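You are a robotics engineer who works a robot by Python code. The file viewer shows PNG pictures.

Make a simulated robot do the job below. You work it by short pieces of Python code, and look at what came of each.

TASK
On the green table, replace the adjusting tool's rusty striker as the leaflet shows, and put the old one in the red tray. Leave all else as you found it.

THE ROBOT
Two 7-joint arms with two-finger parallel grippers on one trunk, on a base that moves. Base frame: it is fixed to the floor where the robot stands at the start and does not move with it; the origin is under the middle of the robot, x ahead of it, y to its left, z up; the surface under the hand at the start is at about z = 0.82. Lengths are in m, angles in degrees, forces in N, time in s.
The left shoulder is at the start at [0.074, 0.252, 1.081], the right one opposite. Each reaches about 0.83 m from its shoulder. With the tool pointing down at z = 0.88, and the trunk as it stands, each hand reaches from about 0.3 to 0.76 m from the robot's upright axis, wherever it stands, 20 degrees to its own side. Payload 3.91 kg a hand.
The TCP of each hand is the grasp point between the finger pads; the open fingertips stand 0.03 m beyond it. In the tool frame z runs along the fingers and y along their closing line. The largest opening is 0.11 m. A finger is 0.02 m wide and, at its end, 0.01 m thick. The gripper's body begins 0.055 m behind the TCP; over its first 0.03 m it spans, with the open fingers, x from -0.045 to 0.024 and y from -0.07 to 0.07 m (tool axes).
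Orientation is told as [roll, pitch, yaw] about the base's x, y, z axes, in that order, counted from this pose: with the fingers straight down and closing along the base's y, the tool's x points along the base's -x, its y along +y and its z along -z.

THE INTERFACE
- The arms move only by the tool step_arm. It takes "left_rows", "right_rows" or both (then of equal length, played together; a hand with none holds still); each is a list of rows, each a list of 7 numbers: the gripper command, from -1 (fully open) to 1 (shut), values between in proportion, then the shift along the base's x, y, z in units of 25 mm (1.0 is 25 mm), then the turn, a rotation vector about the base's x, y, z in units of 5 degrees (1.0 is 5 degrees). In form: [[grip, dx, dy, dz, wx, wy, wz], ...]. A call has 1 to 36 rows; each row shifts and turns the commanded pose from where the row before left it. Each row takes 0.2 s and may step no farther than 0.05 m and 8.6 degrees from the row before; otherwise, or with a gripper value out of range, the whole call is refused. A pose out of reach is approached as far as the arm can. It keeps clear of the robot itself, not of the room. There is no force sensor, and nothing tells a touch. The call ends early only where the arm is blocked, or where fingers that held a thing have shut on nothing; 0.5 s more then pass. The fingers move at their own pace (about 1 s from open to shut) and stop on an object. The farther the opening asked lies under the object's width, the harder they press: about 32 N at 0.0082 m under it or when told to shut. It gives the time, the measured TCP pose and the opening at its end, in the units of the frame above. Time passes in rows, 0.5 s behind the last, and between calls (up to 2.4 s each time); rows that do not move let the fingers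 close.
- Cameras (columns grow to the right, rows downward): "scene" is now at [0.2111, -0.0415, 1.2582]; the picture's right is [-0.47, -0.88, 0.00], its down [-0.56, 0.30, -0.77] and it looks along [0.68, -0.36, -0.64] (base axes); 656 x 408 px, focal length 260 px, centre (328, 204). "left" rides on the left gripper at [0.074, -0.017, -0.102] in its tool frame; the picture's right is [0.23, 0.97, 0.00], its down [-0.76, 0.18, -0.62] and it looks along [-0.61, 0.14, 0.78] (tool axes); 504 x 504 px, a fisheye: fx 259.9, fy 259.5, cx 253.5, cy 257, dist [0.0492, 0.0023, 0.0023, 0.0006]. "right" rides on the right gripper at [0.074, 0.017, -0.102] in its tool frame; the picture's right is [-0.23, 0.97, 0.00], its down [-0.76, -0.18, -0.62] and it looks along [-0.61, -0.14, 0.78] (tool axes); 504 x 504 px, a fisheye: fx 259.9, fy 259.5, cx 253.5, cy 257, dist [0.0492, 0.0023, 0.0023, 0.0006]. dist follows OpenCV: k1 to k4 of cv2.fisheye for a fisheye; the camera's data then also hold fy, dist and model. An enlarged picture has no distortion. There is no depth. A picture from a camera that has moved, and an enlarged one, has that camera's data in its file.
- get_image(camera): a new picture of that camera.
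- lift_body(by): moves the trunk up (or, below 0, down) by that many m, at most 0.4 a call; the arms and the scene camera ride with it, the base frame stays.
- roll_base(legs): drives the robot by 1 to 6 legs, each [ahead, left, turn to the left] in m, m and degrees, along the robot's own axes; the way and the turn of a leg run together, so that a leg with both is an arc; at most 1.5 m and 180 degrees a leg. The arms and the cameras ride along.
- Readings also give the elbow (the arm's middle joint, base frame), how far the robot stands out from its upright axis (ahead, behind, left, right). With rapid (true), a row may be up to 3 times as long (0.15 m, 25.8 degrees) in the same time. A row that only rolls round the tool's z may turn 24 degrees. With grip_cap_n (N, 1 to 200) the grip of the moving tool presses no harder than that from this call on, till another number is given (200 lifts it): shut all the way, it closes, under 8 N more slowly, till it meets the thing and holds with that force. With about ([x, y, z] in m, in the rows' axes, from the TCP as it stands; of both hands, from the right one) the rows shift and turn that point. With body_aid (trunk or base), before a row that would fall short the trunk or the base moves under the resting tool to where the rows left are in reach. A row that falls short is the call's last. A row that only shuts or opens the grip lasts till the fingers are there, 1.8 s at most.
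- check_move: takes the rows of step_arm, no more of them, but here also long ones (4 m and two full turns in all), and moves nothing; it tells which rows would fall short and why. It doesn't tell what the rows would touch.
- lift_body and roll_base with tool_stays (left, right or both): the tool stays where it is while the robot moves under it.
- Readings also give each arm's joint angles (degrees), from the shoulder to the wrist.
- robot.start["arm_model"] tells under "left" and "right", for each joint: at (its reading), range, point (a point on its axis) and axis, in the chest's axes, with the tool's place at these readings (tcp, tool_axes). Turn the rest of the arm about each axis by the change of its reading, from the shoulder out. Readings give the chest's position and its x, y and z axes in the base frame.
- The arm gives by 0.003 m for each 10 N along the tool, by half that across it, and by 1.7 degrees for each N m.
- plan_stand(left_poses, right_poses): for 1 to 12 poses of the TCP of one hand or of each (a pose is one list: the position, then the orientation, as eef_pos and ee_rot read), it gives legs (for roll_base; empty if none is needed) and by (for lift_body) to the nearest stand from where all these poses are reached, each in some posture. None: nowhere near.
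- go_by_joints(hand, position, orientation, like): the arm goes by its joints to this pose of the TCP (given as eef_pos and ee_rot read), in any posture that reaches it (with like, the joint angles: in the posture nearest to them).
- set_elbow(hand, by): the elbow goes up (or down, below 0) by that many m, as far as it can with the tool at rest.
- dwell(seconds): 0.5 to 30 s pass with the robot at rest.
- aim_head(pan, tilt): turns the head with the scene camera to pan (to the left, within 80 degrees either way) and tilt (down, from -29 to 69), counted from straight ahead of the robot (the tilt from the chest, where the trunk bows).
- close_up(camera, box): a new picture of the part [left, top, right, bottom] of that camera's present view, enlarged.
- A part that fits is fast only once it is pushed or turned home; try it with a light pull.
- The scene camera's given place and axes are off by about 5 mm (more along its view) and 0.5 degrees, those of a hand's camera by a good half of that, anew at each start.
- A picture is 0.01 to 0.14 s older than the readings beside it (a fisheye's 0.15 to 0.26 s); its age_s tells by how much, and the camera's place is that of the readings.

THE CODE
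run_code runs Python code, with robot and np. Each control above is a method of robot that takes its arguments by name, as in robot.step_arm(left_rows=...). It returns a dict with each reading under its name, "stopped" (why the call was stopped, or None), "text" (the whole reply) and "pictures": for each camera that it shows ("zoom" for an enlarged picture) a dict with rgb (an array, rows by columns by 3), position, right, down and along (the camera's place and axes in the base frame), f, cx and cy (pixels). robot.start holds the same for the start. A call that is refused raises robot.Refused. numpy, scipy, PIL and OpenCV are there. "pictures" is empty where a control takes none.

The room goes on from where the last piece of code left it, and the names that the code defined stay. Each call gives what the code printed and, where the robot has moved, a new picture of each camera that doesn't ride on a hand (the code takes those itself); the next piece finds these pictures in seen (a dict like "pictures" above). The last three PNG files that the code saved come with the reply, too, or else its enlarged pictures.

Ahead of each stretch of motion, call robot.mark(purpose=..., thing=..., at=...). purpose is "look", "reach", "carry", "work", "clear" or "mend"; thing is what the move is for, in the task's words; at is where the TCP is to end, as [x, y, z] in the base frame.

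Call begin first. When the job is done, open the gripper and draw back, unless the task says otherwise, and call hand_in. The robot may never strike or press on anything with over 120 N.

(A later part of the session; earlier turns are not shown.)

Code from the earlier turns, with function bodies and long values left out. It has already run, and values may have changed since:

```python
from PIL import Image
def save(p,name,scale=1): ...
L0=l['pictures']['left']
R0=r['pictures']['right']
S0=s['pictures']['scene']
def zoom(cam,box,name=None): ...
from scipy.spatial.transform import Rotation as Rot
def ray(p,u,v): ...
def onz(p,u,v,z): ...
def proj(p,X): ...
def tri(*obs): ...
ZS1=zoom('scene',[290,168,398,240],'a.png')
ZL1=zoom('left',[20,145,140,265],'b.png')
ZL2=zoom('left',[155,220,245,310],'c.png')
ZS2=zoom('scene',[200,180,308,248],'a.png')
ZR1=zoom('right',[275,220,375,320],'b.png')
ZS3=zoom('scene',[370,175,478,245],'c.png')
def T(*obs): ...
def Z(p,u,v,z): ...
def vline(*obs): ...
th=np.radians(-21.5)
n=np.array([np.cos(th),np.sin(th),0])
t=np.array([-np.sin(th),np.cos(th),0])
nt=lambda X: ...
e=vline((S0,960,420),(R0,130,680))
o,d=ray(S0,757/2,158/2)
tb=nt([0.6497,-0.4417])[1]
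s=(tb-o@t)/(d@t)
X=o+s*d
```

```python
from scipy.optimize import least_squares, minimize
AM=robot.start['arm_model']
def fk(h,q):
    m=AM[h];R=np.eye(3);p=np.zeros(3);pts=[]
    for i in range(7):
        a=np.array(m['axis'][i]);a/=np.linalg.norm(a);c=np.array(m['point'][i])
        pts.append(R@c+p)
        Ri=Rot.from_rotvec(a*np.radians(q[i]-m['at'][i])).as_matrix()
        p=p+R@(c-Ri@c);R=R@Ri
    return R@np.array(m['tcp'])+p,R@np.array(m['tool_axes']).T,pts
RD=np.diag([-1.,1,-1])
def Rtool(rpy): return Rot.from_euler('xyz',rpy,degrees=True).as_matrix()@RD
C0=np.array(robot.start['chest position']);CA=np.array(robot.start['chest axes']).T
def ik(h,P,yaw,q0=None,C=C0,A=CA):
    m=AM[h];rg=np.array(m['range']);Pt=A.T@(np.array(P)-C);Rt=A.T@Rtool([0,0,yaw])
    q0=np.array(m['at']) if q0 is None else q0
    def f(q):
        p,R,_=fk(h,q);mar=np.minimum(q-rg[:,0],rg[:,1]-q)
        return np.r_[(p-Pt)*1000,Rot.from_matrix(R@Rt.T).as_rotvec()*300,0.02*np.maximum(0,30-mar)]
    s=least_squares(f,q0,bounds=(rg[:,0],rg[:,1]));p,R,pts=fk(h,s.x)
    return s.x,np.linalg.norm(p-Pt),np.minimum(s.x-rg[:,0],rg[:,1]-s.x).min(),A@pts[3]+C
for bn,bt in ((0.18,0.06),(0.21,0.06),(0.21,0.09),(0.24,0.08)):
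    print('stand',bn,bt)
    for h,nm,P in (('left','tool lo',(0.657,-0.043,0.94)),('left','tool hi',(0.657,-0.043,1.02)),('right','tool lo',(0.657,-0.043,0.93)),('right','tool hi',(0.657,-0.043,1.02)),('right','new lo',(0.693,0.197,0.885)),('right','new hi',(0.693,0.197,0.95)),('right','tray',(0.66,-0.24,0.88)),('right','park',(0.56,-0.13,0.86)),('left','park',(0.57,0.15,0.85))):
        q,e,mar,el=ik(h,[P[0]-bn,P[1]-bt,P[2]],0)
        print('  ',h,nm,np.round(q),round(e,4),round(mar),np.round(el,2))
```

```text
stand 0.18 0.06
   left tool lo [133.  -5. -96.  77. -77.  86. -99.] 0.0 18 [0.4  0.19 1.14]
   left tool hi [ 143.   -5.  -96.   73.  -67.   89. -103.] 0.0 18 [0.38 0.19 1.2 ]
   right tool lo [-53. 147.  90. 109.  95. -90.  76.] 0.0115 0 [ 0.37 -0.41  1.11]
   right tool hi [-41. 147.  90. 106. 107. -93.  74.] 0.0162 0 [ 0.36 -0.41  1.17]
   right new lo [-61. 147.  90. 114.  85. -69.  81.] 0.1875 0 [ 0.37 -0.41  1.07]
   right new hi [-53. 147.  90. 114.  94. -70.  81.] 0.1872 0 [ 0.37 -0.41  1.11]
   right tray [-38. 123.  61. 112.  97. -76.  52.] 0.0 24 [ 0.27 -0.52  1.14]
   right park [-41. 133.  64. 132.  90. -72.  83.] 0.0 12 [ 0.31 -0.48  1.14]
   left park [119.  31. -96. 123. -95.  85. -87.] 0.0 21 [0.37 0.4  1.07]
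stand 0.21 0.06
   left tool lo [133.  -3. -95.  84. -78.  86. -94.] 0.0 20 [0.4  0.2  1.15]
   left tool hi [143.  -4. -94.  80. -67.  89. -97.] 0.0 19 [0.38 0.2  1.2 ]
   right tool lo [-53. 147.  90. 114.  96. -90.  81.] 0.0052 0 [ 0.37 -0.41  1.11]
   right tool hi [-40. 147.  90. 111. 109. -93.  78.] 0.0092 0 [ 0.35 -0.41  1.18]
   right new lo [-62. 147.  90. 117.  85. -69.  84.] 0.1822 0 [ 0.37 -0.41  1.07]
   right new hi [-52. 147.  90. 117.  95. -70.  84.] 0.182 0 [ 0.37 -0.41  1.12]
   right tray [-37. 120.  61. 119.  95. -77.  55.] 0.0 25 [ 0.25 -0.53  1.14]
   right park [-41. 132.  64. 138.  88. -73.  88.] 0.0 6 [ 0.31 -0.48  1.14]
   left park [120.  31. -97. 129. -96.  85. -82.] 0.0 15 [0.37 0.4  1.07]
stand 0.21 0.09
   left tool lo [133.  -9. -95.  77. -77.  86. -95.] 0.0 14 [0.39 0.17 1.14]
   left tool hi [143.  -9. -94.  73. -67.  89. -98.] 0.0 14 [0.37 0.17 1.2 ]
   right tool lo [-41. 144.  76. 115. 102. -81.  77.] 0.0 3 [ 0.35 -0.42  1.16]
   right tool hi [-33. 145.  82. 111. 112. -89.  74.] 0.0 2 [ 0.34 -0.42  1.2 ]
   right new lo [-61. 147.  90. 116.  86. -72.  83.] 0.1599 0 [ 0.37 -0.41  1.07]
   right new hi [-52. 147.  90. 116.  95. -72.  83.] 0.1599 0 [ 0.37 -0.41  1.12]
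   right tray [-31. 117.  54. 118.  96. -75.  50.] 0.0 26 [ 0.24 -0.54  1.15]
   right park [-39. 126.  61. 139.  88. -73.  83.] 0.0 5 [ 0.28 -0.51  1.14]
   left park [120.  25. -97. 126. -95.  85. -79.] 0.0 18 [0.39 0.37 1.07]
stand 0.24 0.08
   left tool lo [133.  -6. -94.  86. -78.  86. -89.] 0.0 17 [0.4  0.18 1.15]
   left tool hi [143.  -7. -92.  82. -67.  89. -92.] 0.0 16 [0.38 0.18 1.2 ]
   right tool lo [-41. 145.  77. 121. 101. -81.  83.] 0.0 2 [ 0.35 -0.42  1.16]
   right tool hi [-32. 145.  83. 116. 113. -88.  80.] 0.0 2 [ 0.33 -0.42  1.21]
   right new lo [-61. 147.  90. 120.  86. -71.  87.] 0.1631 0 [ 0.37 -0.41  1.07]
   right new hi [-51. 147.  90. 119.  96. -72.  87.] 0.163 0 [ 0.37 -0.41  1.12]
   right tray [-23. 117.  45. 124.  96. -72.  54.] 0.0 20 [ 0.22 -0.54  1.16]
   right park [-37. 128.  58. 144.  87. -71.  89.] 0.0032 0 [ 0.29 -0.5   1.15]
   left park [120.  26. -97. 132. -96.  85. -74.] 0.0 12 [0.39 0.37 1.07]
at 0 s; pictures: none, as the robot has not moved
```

```python
bn,bt=0.18,-0.07
qR0=np.array([125,10,-95,95,100,-86,80.])
for h,nm,P,yaw in (('left','tool lo',(0.657,-0.043,0.94),-45),('left','tool hi',(0.657,-0.043,1.02),-45),('right','tool lo',(0.657,-0.043,0.93),45),('right','tool hi',(0.657,-0.043,1.02),45),('left','new lo',(0.693,0.197,0.885),-45),('left','new hi',(0.693,0.197,0.95),-45),('left','tray',(0.65,-0.235,0.88),-45),('left','tray hi',(0.65,-0.235,0.98),-45),('right','park',(0.56,-0.13,0.86),45),('left','park',(0.59,0.15,0.85),-45),('left','park',(0.59,0.07,0.85),-45),('right','wait',(0.52,-0.42,1.02),20)):
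    q,e,mar,el=ik(h,[P[0]-bn,P[1]-bt,P[2]],yaw,qR0 if h=='right' else None)
    print('  ',h,nm,np.round(q),round(e,4),round(mar),np.round(el,2))
q1,_,_,_=ik('right',[0.477,0.0,1.02],45,qR0); q0=np.array(AM['right']['at'])
for s in np.linspace(0,1,11):
    p,R,pts=fk('right',q0+(q1-q0)*s); print(round(s,1),CA@p+C0,(CA@R)[:,2],CA@pts[3]+C0)
zoom('right',[0,200,160,460],'a.png'); zoom('scene',[440,100,600,300],'b.png')
```

```text
left tool lo [ 133.   18.  -97.   99.  -79.   86. -145.] 0.0 27 [0.39 0.32 1.15]
   left tool hi [ 143.   17.  -95.   95.  -69.   90. -148.] 0.0 24 [0.38 0.32 1.2 ]
   right tool lo [132.   8. -97.  91. 101. -85.  36.] 0.0 30 [ 0.4  -0.27  1.14]
   right tool hi [144.   8. -96.  87. 112. -89.  33.] 0.0 26 [ 0.38 -0.27  1.21]
   left new lo [ 122.   52.  -92.  105.  -90.   88. -172.] 0.0002 0 [0.3  0.49 1.08]
   left new hi [ 123.   51.  -82.  104.  -87.   99. -172.] 0.0 0 [0.31 0.49 1.09]
   left tray [ 122.  -16.  -94.   64.  -87.   87. -145.] 0.0 7 [0.39 0.13 1.09]
   left tray hi [ 137.  -17.  -95.   61.  -72.   89. -148.] 0.0 6 [0.37 0.13 1.17]
   right park [121.  25. -96. 122.  87. -85.  52.] 0.0 22 [ 0.39 -0.37  1.08]
   left park [ 137.   51. -117.  127.  -90.   73. -151.] 0.0 17 [0.3  0.49 1.13]
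   left park [ 119.   40.  -96.  124.  -95.   85. -141.] 0.0 20 [0.35 0.44 1.07]
   right wait [ 143.   80.  -86.  133.  111. -106.   36.] 0.0 9 [ 0.15 -0.58  1.12]
0.0 [ 0.359  -0.3467  1.0294] [ 0.0006  0.     -1.    ] [ 0.121 -0.542  1.242]
0.1 [ 0.3677 -0.3755  1.0241] [ 0.0558  0.1783 -0.9824] [ 0.0941 -0.5691  1.1871]
0.2 [ 0.3817 -0.3836  1.0084] [ 0.0928  0.354  -0.9306] [ 0.0917 -0.5835  1.1262]
0.3 [ 0.4036 -0.368   0.9906] [ 0.0936  0.5077 -0.8565] [ 0.1141 -0.5844  1.0695]
0.4 [ 0.4308 -0.3294  0.9788] [ 0.0499  0.6206 -0.7825] [ 0.1574 -0.5718  1.027 ]
0.5 [ 0.4566 -0.2724  0.9772] [-0.0309  0.6771 -0.7353] [ 0.2142 -0.5467  1.0056]
0.6 [ 0.4743 -0.2047  0.9849] [-0.1251  0.6666 -0.7349] [ 0.2747 -0.5102  1.009 ]
0.7 [ 0.4807 -0.1355  0.9969] [-0.198   0.5853 -0.7863] [ 0.329  -0.4644  1.0366]
0.8 [ 0.4782 -0.0741  1.0072] [-0.2137  0.4377 -0.8734] [ 0.3684 -0.4114  1.0837]
0.9 [ 0.4742 -0.0276  1.0136] [-0.1483  0.236  -0.9604] [ 0.3868 -0.3536  1.143 ]
1.0 [0.477 0.    1.02 ] [ 0. -0. -1.] [ 0.3817 -0.2935  1.2056]
at 0 s; pictures: a.png, b.png
```

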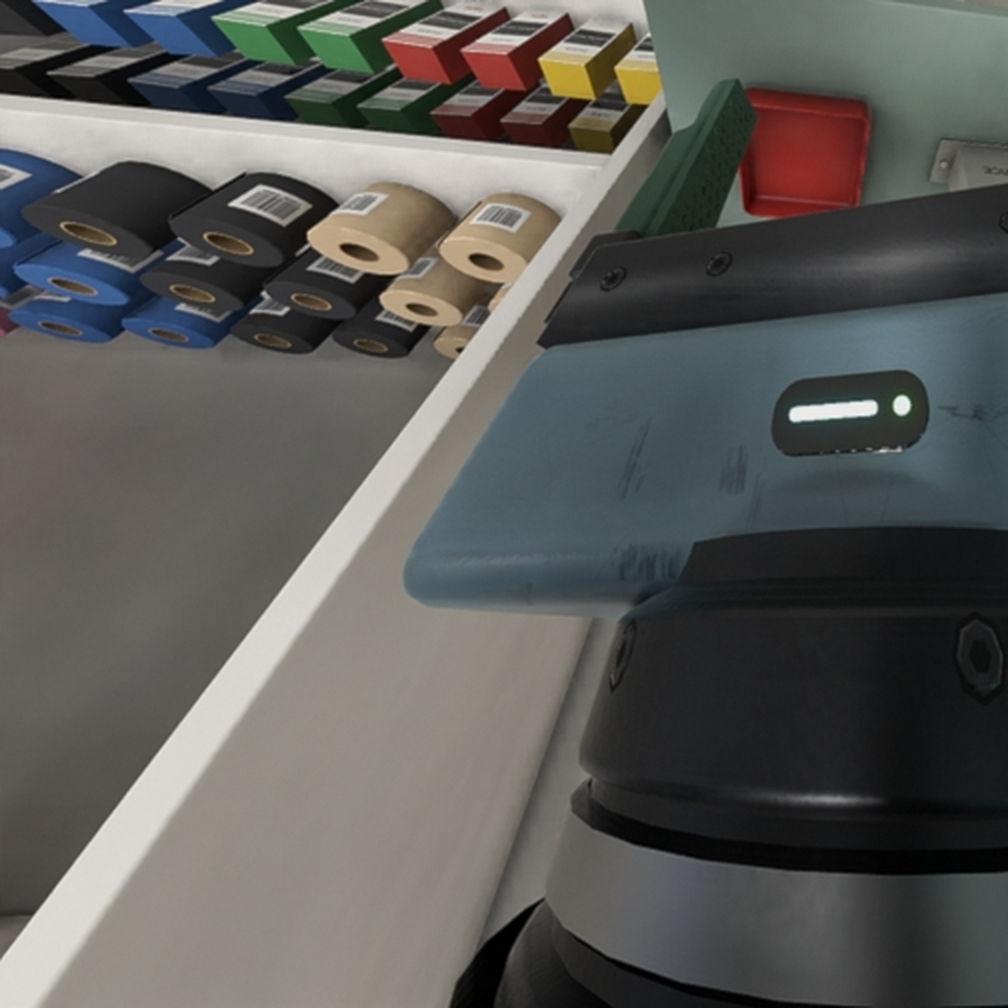

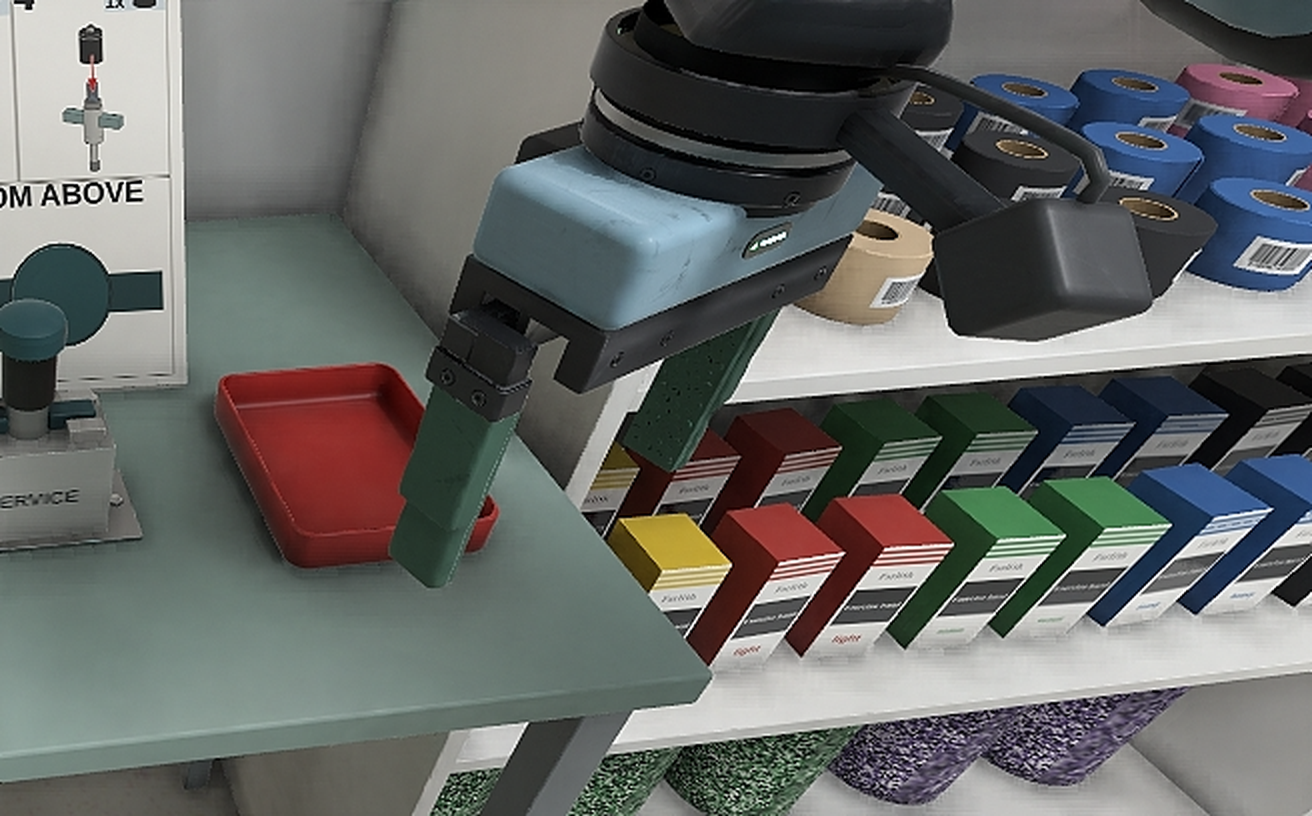

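```python
print('cabinet',nt(Z(L0,925,373,0)))
for bn,bt in ((0.205,0.112),):
  for h,nm,P,yaw in (('left','tool lo',(0.657,-0.043,0.94),0),('left','tool hi',(0.657,-0.043,1.02),0),('right','tool lo',(0.657,-0.043,0.93),15),('right','tool hi',(0.657,-0.043,1.02),15),('left','new lo',(0.693,0.197,0.885),0),('left','hole',(0.693,0.137,0.88),0),('right','tray',(0.66,-0.24,0.88),15),('right','park',(0.57,-0.13,0.86),15),('left','park',(0.59,0.15,0.85),0),('left','park',(0.59,0.07,0.85),0)):
    q,e,mar,el=ik(h,[P[0]-bn,P[1]-bt,P[2]],yaw)
    print('  ',h,nm,np.round(q),round(e,4),round(mar),np.round(el,2))
```

```text
cabinet (np.float64(0.0626), np.float64(1.3085))
   left tool lo [132. -13. -95.  71. -77.  87. -97.] 0.0 10 [0.39 0.15 1.14]
   left tool hi [ 143.  -14.  -94.   66.  -66.   90. -101.] 0.0 9 [0.37 0.14 1.2 ]
   right tool lo [-41. 141.  75. 116. 101. -81.  59.] 0.0 6 [ 0.34 -0.44  1.16]
   right tool hi [-32. 142.  80. 111. 112. -89.  56.] 0.0 5 [ 0.33 -0.44  1.2 ]
   left new lo [ 125.   27.  -96.  103.  -87.   85. -104.] 0.0 30 [0.38 0.37 1.1 ]
   left hole [ 124.   17.  -96.   96.  -88.   85. -101.] 0.0 30 [0.4  0.32 1.1 ]
   right tray [-25. 117.  46. 115.  98. -72.  30.] 0.0 29 [ 0.23 -0.54  1.16]
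   right park [-38. 122.  59. 137.  89. -73.  61.] 0.0 7 [ 0.27 -0.52  1.14]
   left park [119.  21. -96. 119. -94.  85. -83.] 0.0 25 [0.39 0.35 1.07]
   left park [119.   7. -96. 107. -93.  85. -80.] 0.0 30 [0.41 0.26 1.07]
at 0 s; pictures: none, as the robot has not moved
```

```python
W=lambda a,b,z: a*n+b*t+np.array([0,0,z])
robot.mark(purpose='reach',thing='adjusting tool',at=W(0.68,0.06,1.078).tolist())
st=robot.roll_base(legs=[[0.222,0.073,-21.5]]); print(st['text'])
```

```text
time: 2.1
left_eef_pos: [0.6548, -0.1934, 1.0767]
left_ee_rot: [0.0, 0.0, -21.5]
left_width: 0.1099
left_joint angles: [135.7, 1.1, -75.6, 77.1, -78.5, 107.1, -100.4]
left_elbow: [0.6803, 0.0968, 1.1717]
right_eef_pos: [0.4376, -0.4244, 1.0296]
right_ee_rot: [-0.1, 0.0, -21.5]
right_width: 0.1103
right_joint angles: [24.5, 117.8, 21.8, 129.1, 120.1, -83.0, 44.2]
right_elbow: [0.1458, -0.5156, 1.2401]
trunk travel left (down, up): [-0.344, 0.17]
robot x, y, heading: [0.2271, 0.0282, -21.6]
stands out: [0.522, 0.307, 0.313, 0.622]
chest position: [0.2839, 0.0084, 1.0913]
chest axes: [[0.7966, -0.3135, -0.5169], [0.3663, 0.9305, 0.0], [0.481, -0.1894, 0.856]]
head pan, tilt: [-28.1, 39.5]
at 2 s; pictures: scene
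```

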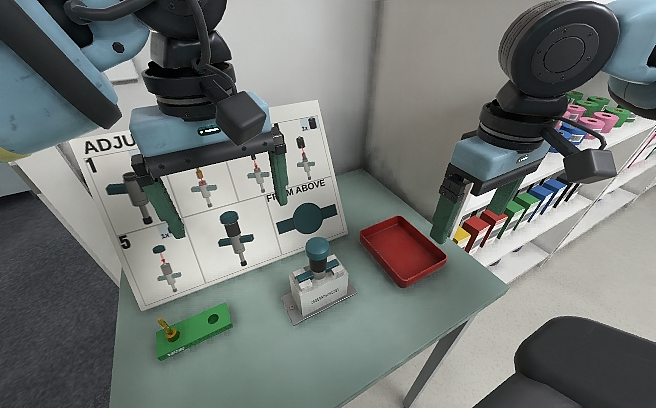

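```python
S1=seen['scene']
zoom('scene',[70,130,200,250],'a.png')
ZS4=zoom('scene',[250,232,390,328],'b.png')
L1=robot.get_image(camera='left')['pictures']['left'];R1=robot.get_image(camera='right')['pictures']['right']
Image.fromarray(np.hstack([L1['rgb'],R1['rgb']])).resize((1512,756)).save('c.png')
for p in (S1,L1,R1): print({k:v for k,v in p.items() if k!='rgb'})
```

```text
{'position': array([ 0.4118, -0.0863,  1.258 ]), 'right': array([-0.7618, -0.6478,  0.0002]), 'down': array([-0.4127,  0.4852, -0.7709]), 'along': array([ 0.4993, -0.5874, -0.637 ]), 'f': 259.7, 'cx': 328.0, 'cy': 204.0, 'age_s': 0.092}
{'position': array([ 0.5809, -0.1847,  1.1792]), 'right': array([ 0.1453,  0.9894, -0.0002]), 'down': array([ 0.774 , -0.1135,  0.6229]), 'along': array([ 0.6163, -0.0907, -0.7823]), 'f': 259.9, 'cx': 253.5, 'cy': 257.0, 'fy': 259.5, 'dist': array([0.0492, 0.0023, 0.0023, 0.0006]), 'model': 'fisheye', 'age_s': 0.191}
{'position': array([ 0.3756, -0.3804,  1.1317]), 'right': array([ 0.5678,  0.8232, -0.0001]), 'down': array([ 0.6448, -0.4446,  0.6218]), 'along': array([ 0.5118, -0.3532, -0.7832]), 'f': 259.9, 'cx': 253.5, 'cy': 257.0, 'fy': 259.5, 'dist': array([0.0492, 0.0023, 0.0023, 0.0006]), 'model': 'fisheye', 'age_s': 0.199}
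at 2 s; pictures: a.png, b.png, c.png
```

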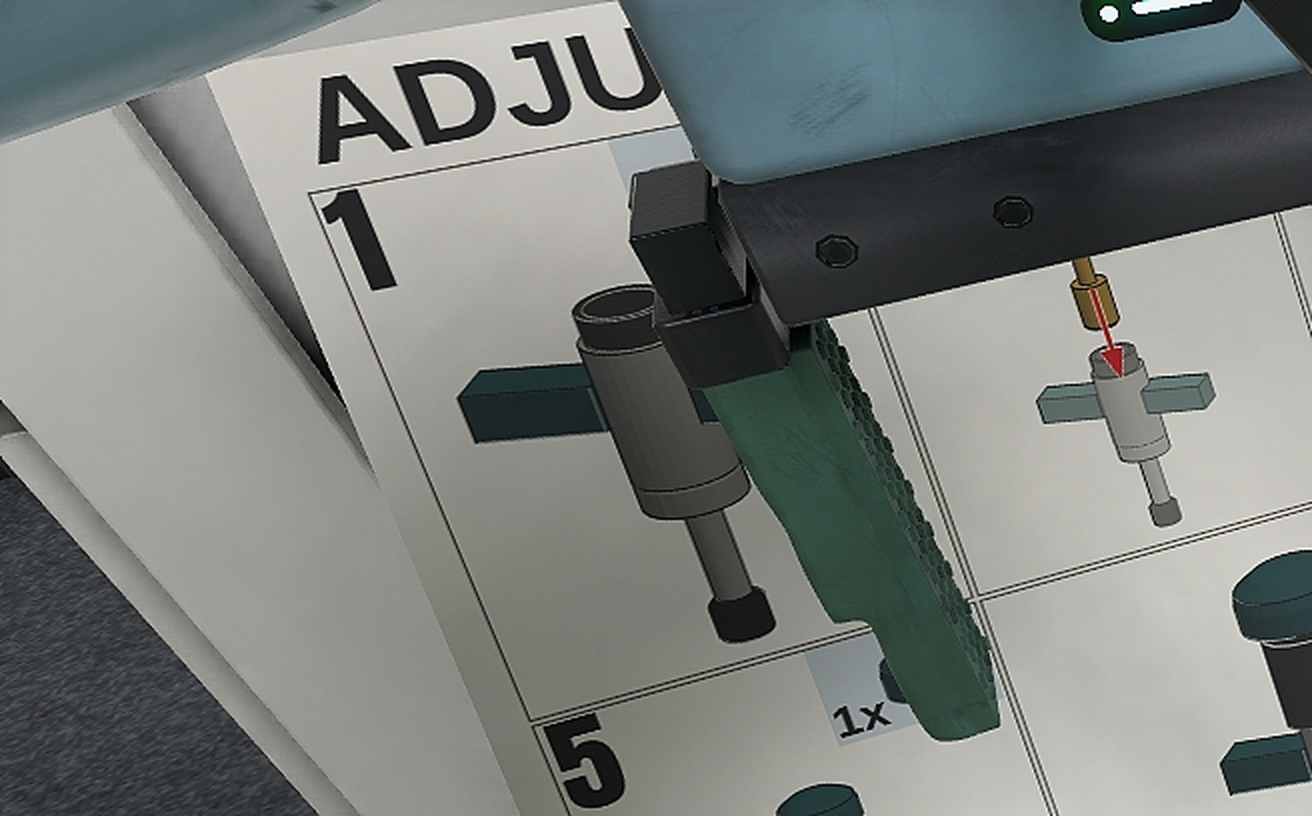

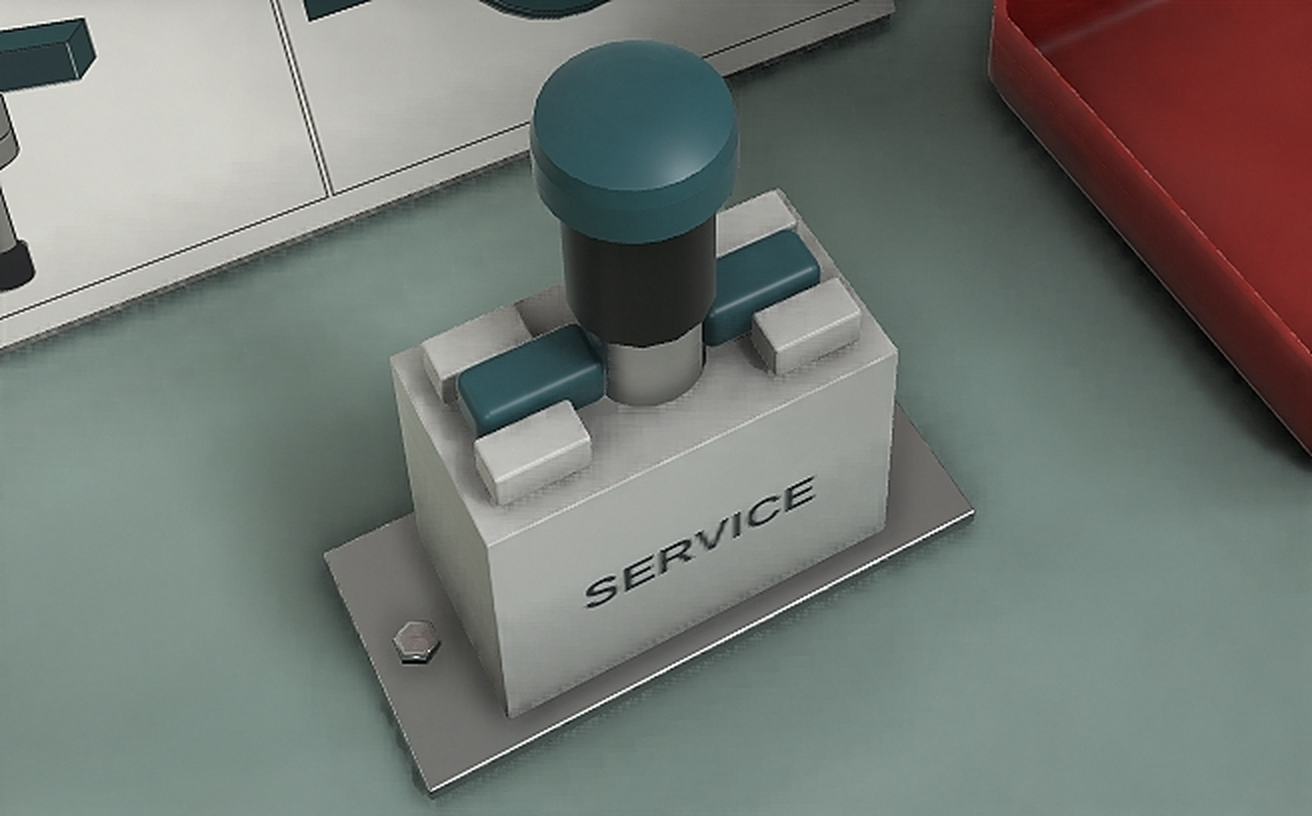

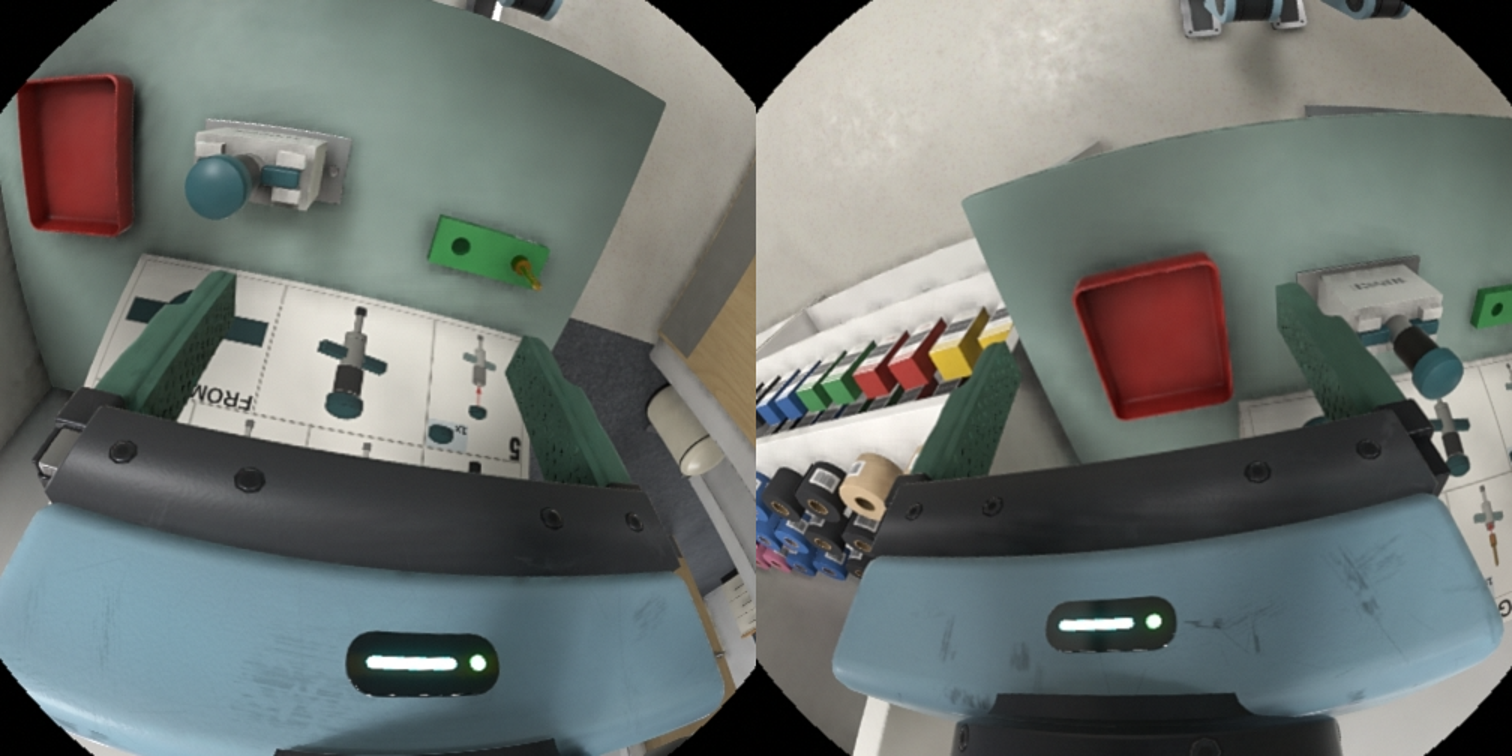

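```python
ZL3=zoom('left',[112,50,242,180],'a.png')
ZL4=zoom('left',[275,120,375,220],'b.png')
ZR2=zoom('right',[345,150,485,290],'c.png')
```

```text
at 2 s; pictures: a.png, b.png, c.png
```

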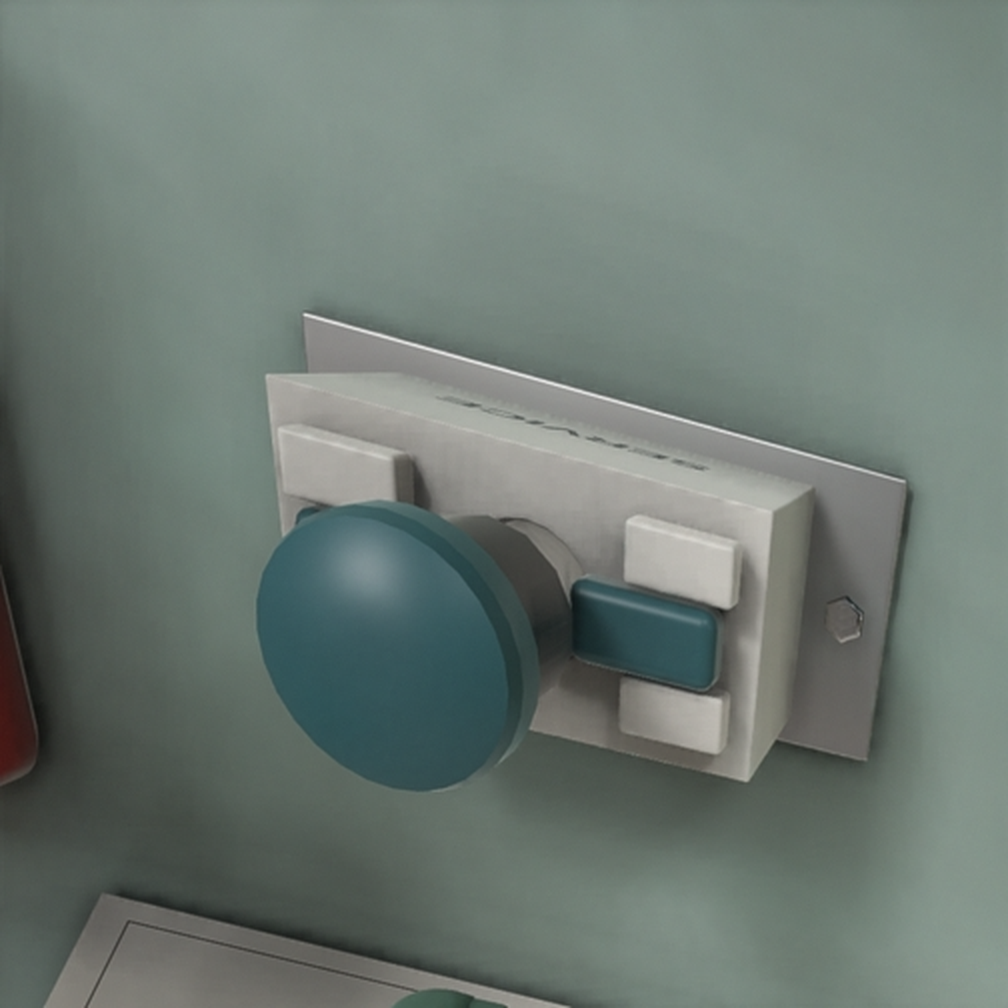

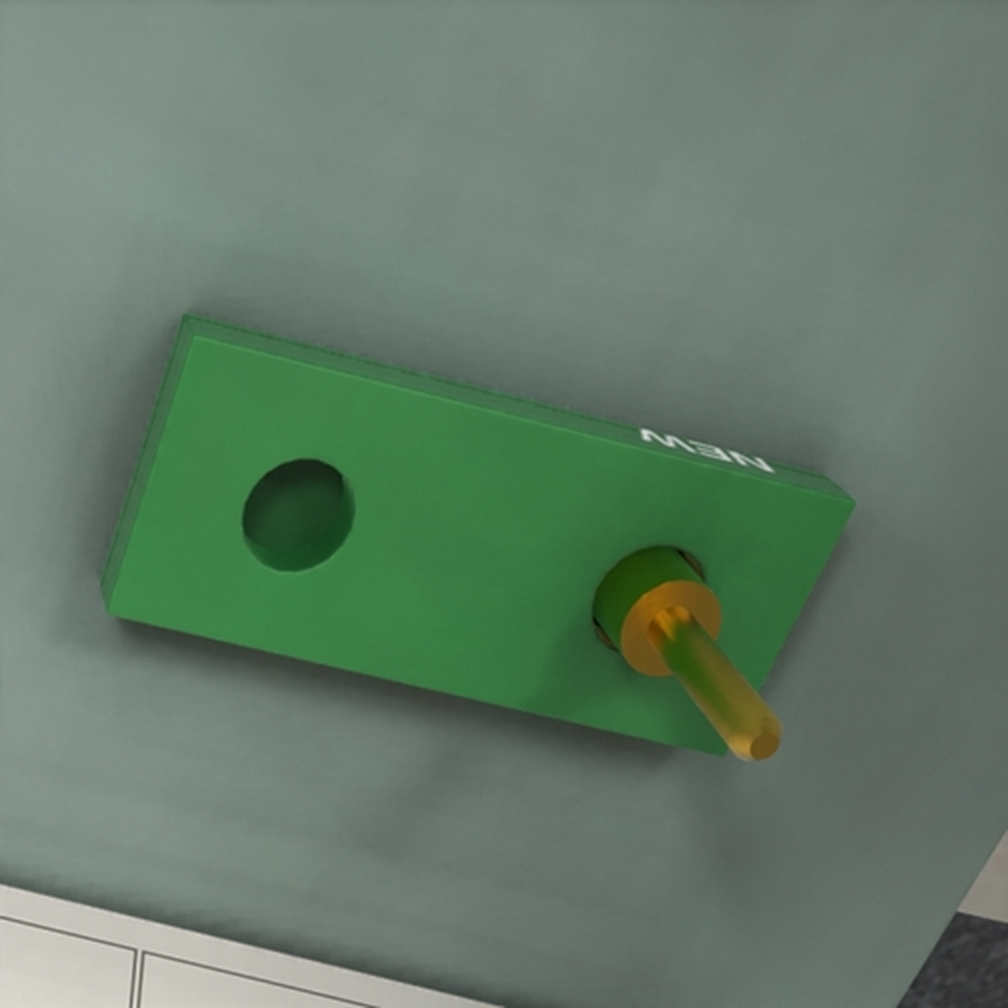

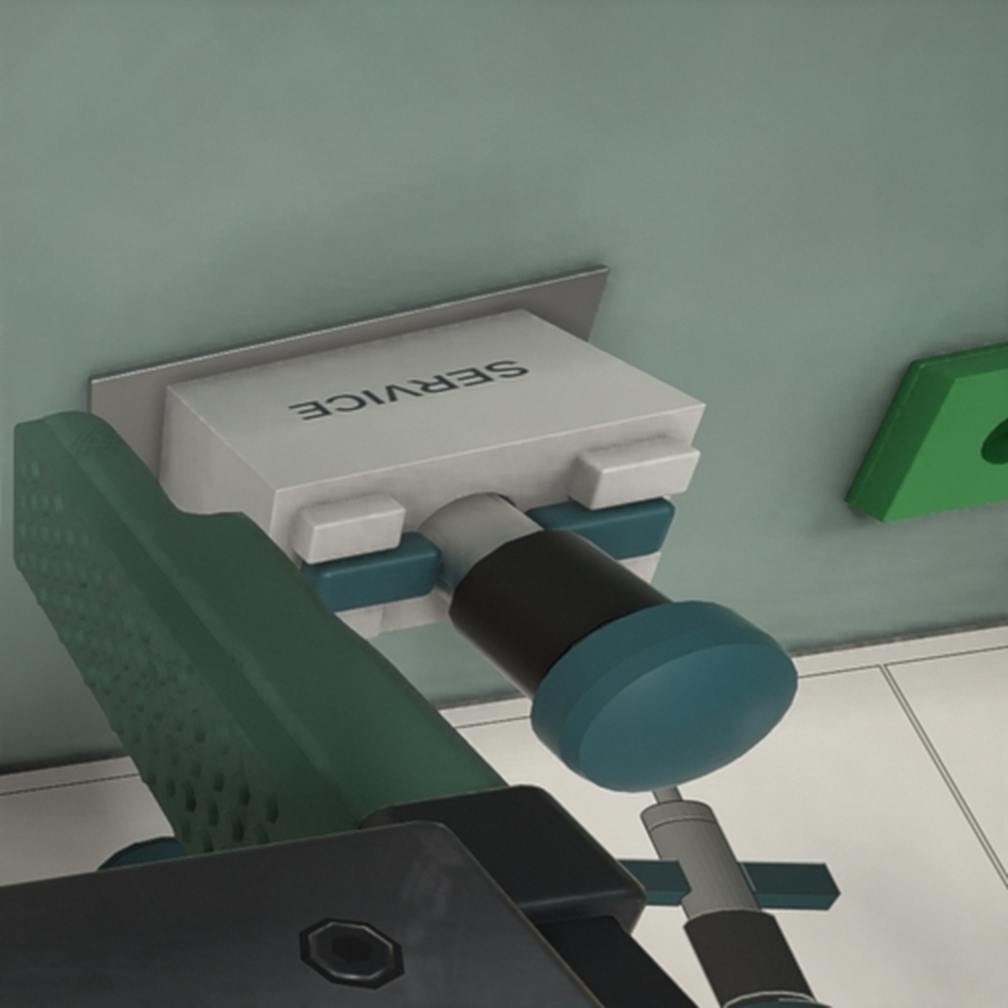

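```python
ZS5=zoom('scene',[140,295,250,365],'a.png')
ZLF=zoom('left',[95,110,405,420],'b.png')
ZRF=zoom('right',[105,90,415,400],'c.png')
```

```text
at 2 s; pictures: a.png, b.png, c.png
```

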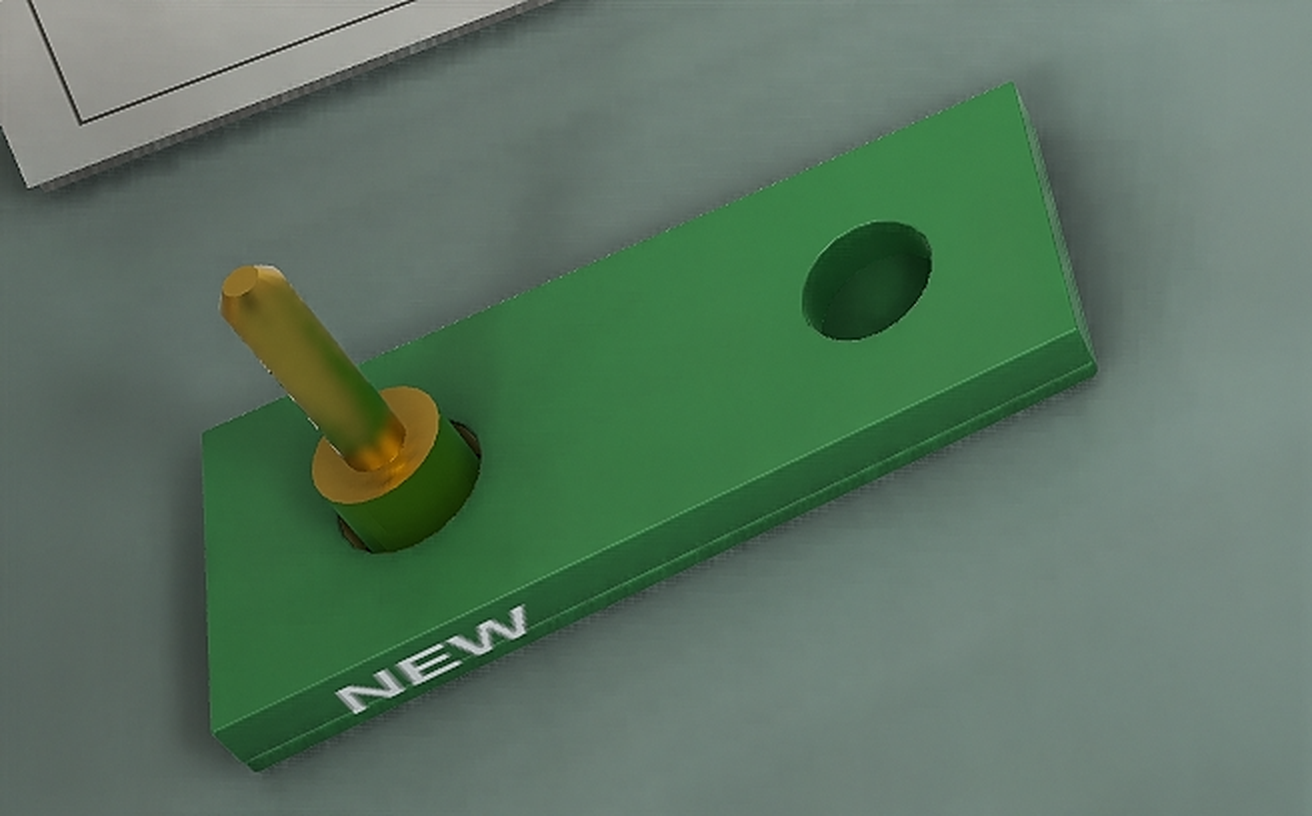

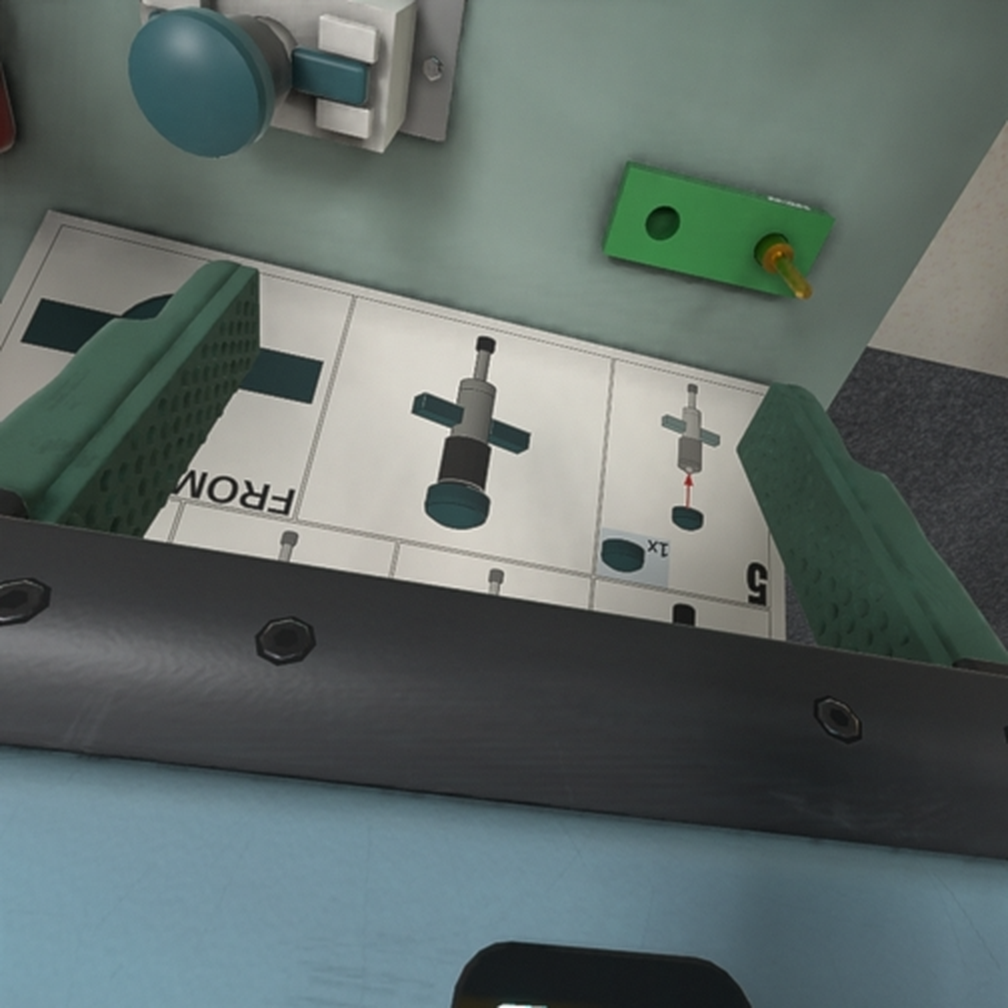

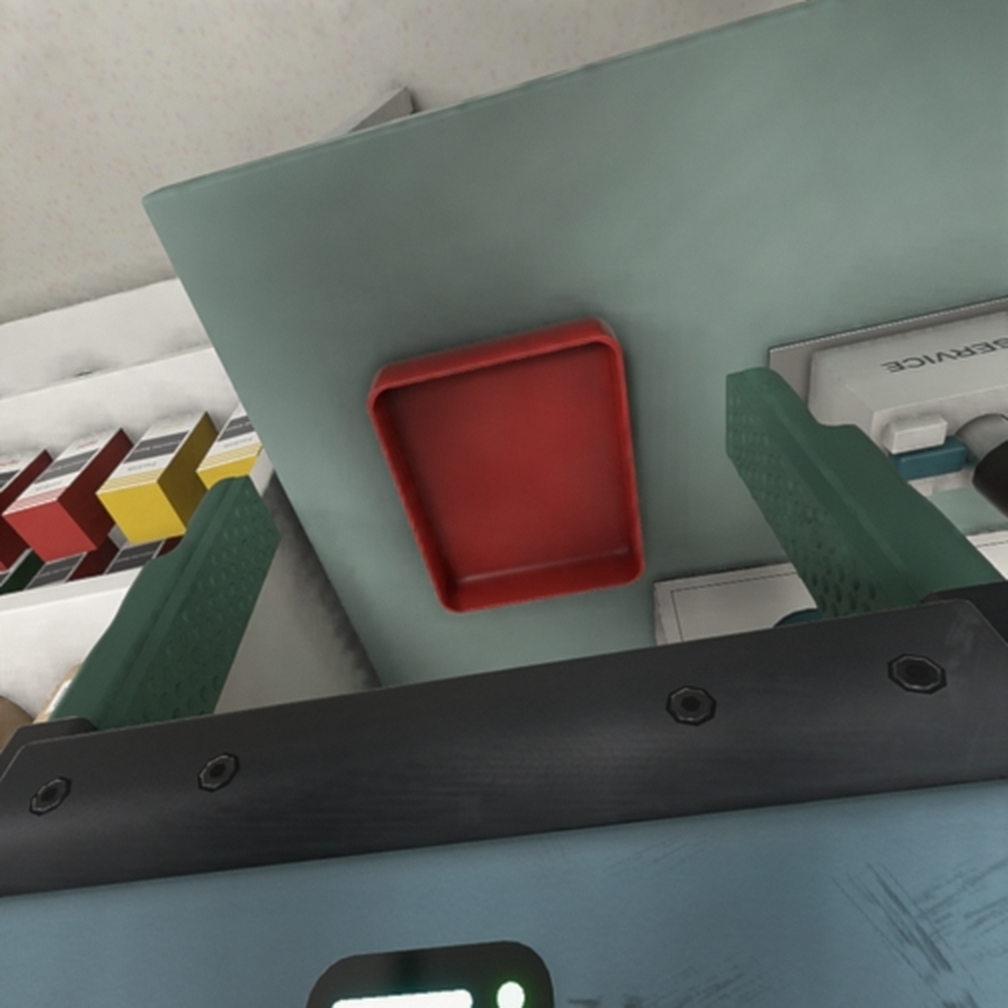

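```python
OBS=[]  # (cam, shot, pic, name, u, v, sigma)  coords in 2x pictures
def add(cam,shot,p,sig=2.0,**pts):
    for k,(u,v) in pts.items(): OBS.append((cam,shot,p,k,u,v,sig))
add('scene',0,ZS1,pFR=(943,719),pFL=(322,778),pBL=(300,582),pBR=(879,533),bFR=(845,704),bFL=(417,745),tFR=(869,473),tFL=(411,512),tBL=(385,359),tBR=(818,325),lBR=(1067,294),iBR=(1031,268))
add('scene',0,ZS2,gFL=(341,563),gFR=(908,514),gBR=(913,372),gBL=(375,416),hole=(786,450),tip=(420,257),sh=(470,431),lBL=(312,279),iBL=(351,245))
add('left',0,ZL1,pFR=(487,248),bFR=(562,316),bFL=(905,497),tFR=(387,395),lBR=(180,529),iBR=(199,561))
add('left',0,ZL2,gFL=(850,556),gFR=(237,254),gBR=(131,433),gBL=(721,708),hole=(327,415),tip=(609,821),sh=(646,622))
add('right',0,ZR1,pFR=(152,446),pFL=(866,524),pBR=(80,685),bFR=(258,488),bFL=(750,540))
add('scene',1,ZS4,pFR=(973,512),pFL=(431,791),pBL=(324,554),bFR=(885,528),bFL=(509,718),tFR=(897,351),tFL=(489,546),tBL=(390,357),lBR=(893,12))
add('scene',1,ZS5,gFL=(212,733),gFR=(1077,329),gBR=(1013,81),gBL=(202,434),hole=(867,280),tip=(240,281),sh=(376,445),lBL=(28,188),iBL=(81,124))
add('left',1,ZL3,pFR=(304,314),pFL=(906,480),pBL=(867,761),tFR=(265,375),tFL=(773,511),tBL=(748,782),bFL=(815,488),lBR=(103,894),iBR=(128,921))
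add('left',1,ZL4,gFL=(856,503),gFR=(194,334),gBR=(107,614),hole=(299,515),tip=(764,745),sh=(671,629))
add('right',1,ZR2,pFR=(91,381),pFL=(608,268),bFR=(168,386),bFL=(523,310),tFR=(276,490),tFL=(705,405),gBR=(884,521))
# fingers (tool frame)
FING=[('left',ZLF,st['left_eef_pos'],st['left_ee_rot'],0.11,[((1,-1),(257,268)),((-1,-1),(259,350)),((1,1),(771,387)),((-1,1),(738,448))]),
      ('right',ZRF,st['right_eef_pos'],st['right_ee_rot'],0.11,[((1,-1),(249,478)),((-1,-1),(279,538)),((1,1),(727,376)),((-1,1),(727,455))])]
def camR(p):
    M=np.array([p['right'],p['down'],p['along']]).T;U,_,V=np.linalg.svd(M);return U@V
def corr(p,e):
    R=camR(p);R2=R@Rot.from_rotvec(e[3:]).as_matrix();q=dict(p)
    q['position']=np.array(p['position'])+R@e[:3];q['right'],q['down'],q['along']=R2.T;return q
P0=dict(jx=0.597,jy=-0.281,ja=np.radians(-21.5),pz=0.823,pa=0.03,pb=0.064,ba=0.02,bb=0.044,tz=0.882,gx=0.706,gy=-0.1,ga=np.radians(-21.5),gz=0.834,g1=0.022,g2=0.055)
FREE=dict(tip=[0.717,-0.07,0.89],sh=[0.717,-0.07,0.845],hole=[0.695,-0.126,0.834],lBR=[0.65,-0.44,0.822],iBR=[0.655,-0.44,0.83],lBL=[0.8,-0.05,0.822],iBL=[0.8,-0.05,0.83])
def model(P,F):
    M=dict(F)
    def box(pre,x,y,a,h1,h2,z):
        nn=np.array([np.cos(a),np.sin(a),0]);tt=np.array([-np.sin(a),np.cos(a),0])
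        for f,s1 in (('F',-1),('B',1)):
            for l,s2 in (('L',1),('R',-1)): M[pre+f+l]=np.array([x,y,z])+s1*h1*nn+s2*h2*tt
    box('p',P['jx'],P['jy'],P['ja'],P['pa'],P['pb'],P['pz']);box('b',P['jx'],P['jy'],P['ja'],P['ba'],P['bb'],P['pz']);box('t',P['jx'],P['jy'],P['ja'],P['ba'],P['bb'],P['tz']);box('g',P['gx'],P['gy'],P['ga'],P['g1'],P['g2'],P['gz'])
    return M
CAMS=['scene','left','right']
def px(p,X): return proj(p,X)*2
def BA(verbose=True):
    global P,F,E,SH,M
    shots=sorted({(o[0],o[1]) for o in OBS});pk=list(P0);fk_=list(FREE)
    x0=np.r_[[P0[k] for k in pk],np.ravel([FREE[k] for k in fk_]),np.zeros(18+6*len(shots)),0.009,0.03]
    def un(x):
        i=len(pk);P=dict(zip(pk,x[:i]));F={k:x[i+3*j:i+3*j+3] for j,k in enumerate(fk_)};i+=3*len(fk_)
        E={c:x[i+6*j:i+6*j+6] for j,c in enumerate(CAMS)};i+=18
        return P,F,E,{s:x[i+6*j:i+6*j+6] for j,s in enumerate(shots)}
    def res(x):
        P,F,E,SH=un(x);M=model(P,F);r=[];cache={}
        for c,s,p,k,u,v,sg in OBS:
            if id(p) not in cache: cache[id(p)]=corr(p,E[c]+SH[(c,s)])
            r+=list((px(cache[id(p)],M[k])-[u,v])/sg)
        for c,p,pos,rot,w,pts in FING:
            q=corr(p,E[c]);R=Rtool(rot)
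            for (sx,sy),uv in pts: r+=list((px(q,np.array(pos)+R@[sx*x[-2],sy*w/2,x[-1]])-uv)/3)
        for c in CAMS: r+=list(E[c]/(np.r_[.005,.005,.008,[.009]*3] if c=='scene' else np.r_[.003,.003,.004,[.005]*3]))
        for s in shots: r+=list(SH[s]/np.r_[[.0004]*3,[.0012]*3])
        r+=[(x[-1]-0.03)/0.001,(F['hole'][2]-P['gz'])/0.0001]
        return np.array(r)
    s=least_squares(res,x0,x_scale=0.001,loss='soft_l1',f_scale=2);P,F,E,SH=un(s.x);M=model(P,F)
    cov=np.sqrt(np.diag(np.linalg.inv(s.jac.T@s.jac)))
    if verbose:
        print({k:(round(float(P[k]),4),round(float(cov[i]),4)) for i,k in enumerate(pk)});print(F);print(E,s.x[-2:])
        r=res(s.x);print('rms',np.sqrt(np.mean(r[:2*len(OBS)]**2)))
        for i,o in enumerate(OBS):
            if np.hypot(*r[2*i:2*i+2])>2: print(o[0],o[1],o[3],r[2*i:2*i+2])
        print('fing',r[2*len(OBS):2*len(OBS)+8*len(FING)])
BA()
```

```text
{'jx': (0.6032, 0.0008), 'jy': (-0.2811, 0.0005), 'ja': (-0.3655, 0.0025), 'pz': (0.8178, 0.0015), 'pa': (0.0298, 0.0002), 'pb': (0.065, 0.0002), 'ba': (0.0238, 0.0002), 'bb': (0.0452, 0.0001), 'tz': (0.8823, 0.0014), 'gx': (0.7169, 0.0011), 'gy': (-0.0978, 0.0007), 'ga': (-0.3659, 0.0028), 'gz': (0.827, 0.0016), 'g1': (0.0219, 0.0001), 'g2': (0.0553, 0.0002)}
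{'tip': array([ 0.728 , -0.0695,  0.8837]), 'sh': array([ 0.7279, -0.0695,  0.8392]), 'hole': array([ 0.7061, -0.1261,  0.827 ]), 'lBR': array([ 0.6574, -0.442 ,  0.8196]), 'iBR': array([ 0.6636, -0.4349,  0.8258]), 'lBL': array([ 0.824 , -0.0519,  0.8168]), 'iBL': array([ 0.8219, -0.0618,  0.8243])}
{'scene': array([-0.0031,  0.0006,  0.0025,  0.0078, -0.0006,  0.0015]), 'left': array([ 0.002 , -0.002 ,  0.0062, -0.0035, -0.0002, -0.0064]), 'right': array([-0.0024, -0.0009, -0.0024,  0.0088, -0.002 , -0.0035])} [0.0092 0.0296]
rms 0.5374184155337698
left 0 bFR [ 2.0001 -0.5461]
right 0 bFR [-1.3211 -1.8079]
fing [ 0.4446  0.3542 -0.021   0.1046  0.4757 -1.4792 -0.575  -0.1259 -0.0511
  0.2122  0.4173  0.426  -0.0843  1.1612 -0.1529 -0.4861]
at 2 s; pictures: none, as the robot has not moved
```

```python
def C(cam,shot,p): return corr(p,E[cam]+SH.get((cam,shot),np.zeros(6)))
def fitcircle(obs,x0,fix={}):
    # obs: [(corrected pic,[(u,v)..2x])]; params x,y,z,r
    def res(x):
        r=[]
        for p,pts in obs:
            for u,v in pts:
                X=onz(p,u/2,v/2,x[2]);r.append(np.hypot(X[0]-x[0],X[1]-x[1])-x[3])
        for i,val in fix.items(): r.append(10*(x[i]-val))
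        return np.array(r)*1000
    s=least_squares(res,x0,x_scale=.001);return s.x,round(float(np.sqrt(np.mean(s.fun**2))),2)
s4=C('scene',1,ZS4);s1=C('scene',0,ZS1);l3=C('left',1,ZL3);r2=C('right',1,ZR2);l1=C('left',0,ZL1);s5=C('scene',1,ZS5);l4=C('left',1,ZL4)
print('pad rim',fitcircle([(s4,[(630,190),(570,177),(700,170),(733,115),(535,120)]),(s1,[(632,168),(560,152),(710,148)]),(l3,[(508,670),(470,570),(400,511),(490,760),(258,610),(420,790)]),(r2,[(650,665),(730,640),(578,745),(797,675)])],[.603,-.281,.95,.02]))
print('pad bottom',fitcircle([(s4,[(636,243),(575,229),(700,225)]),(s1,[(632,231),(560,214),(705,211)]),(r2,[(620,617),(690,601),(550,672),(532,712)]),(l1,[(375,620),(470,665),(516,725)])],[.603,-.281,.94,.02]))
print('cap bottom',fitcircle([(s4,[(640,347),(590,333),(695,325)]),(s1,[(625,371),(570,359),(680,358)]),(r2,[(500,546),(550,530),(455,590)]),(l1,[(500,562),(560,585),(597,635)])],[.603,-.281,.9,.015]))
print('body at jig',fitcircle([(s4,[(645,404),(615,398),(690,388)]),(s1,[(625,453),(585,444),(665,442)]),(r2,[(470,494),(425,518)])],[.603,-.281,.882,.012],{2:P['tz']}))
print('hole',fitcircle([(s5,[(802,300),(850,340),(932,262),(885,221),(830,243),(905,315)]),(l4,[(243,520),(290,572),(355,510),(308,459)])],[.706,-.126,.827,.008]))
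print('striker shoulder',fitcircle([(s5,[(312,470),(350,504),(439,418),(403,387),(410,476)]),(l4,[(621,640),(660,677),(721,618),(683,581)])],[.728,-.07,.84,.008]))
print('hole bottom',fitcircle([(s5,[(823,320),(850,272),(900,251)])],[.706,-.126,.82,.008],{0:.7061,1:-.1261,3:.0083}))
```

```text
pad rim (array([ 0.6032, -0.2809,  0.9543,  0.0182]), 0.62)
pad bottom (array([ 0.6036, -0.281 ,  0.9415,  0.0193]), 0.39)
cap bottom (array([ 0.6038, -0.281 ,  0.9048,  0.0149]), 0.31)
body at jig (array([ 0.6034, -0.2815,  0.8823,  0.0123]), 0.21)
hole (array([ 0.7061, -0.1261,  0.8273,  0.0089]), 0.08)
striker shoulder (array([ 0.7282, -0.0694,  0.8389,  0.0078]), 0.04)
hole bottom (array([ 0.7061, -0.1261,  0.8194,  0.0083]), 0.04)
at 2 s; pictures: none, as the robot has not moved
```

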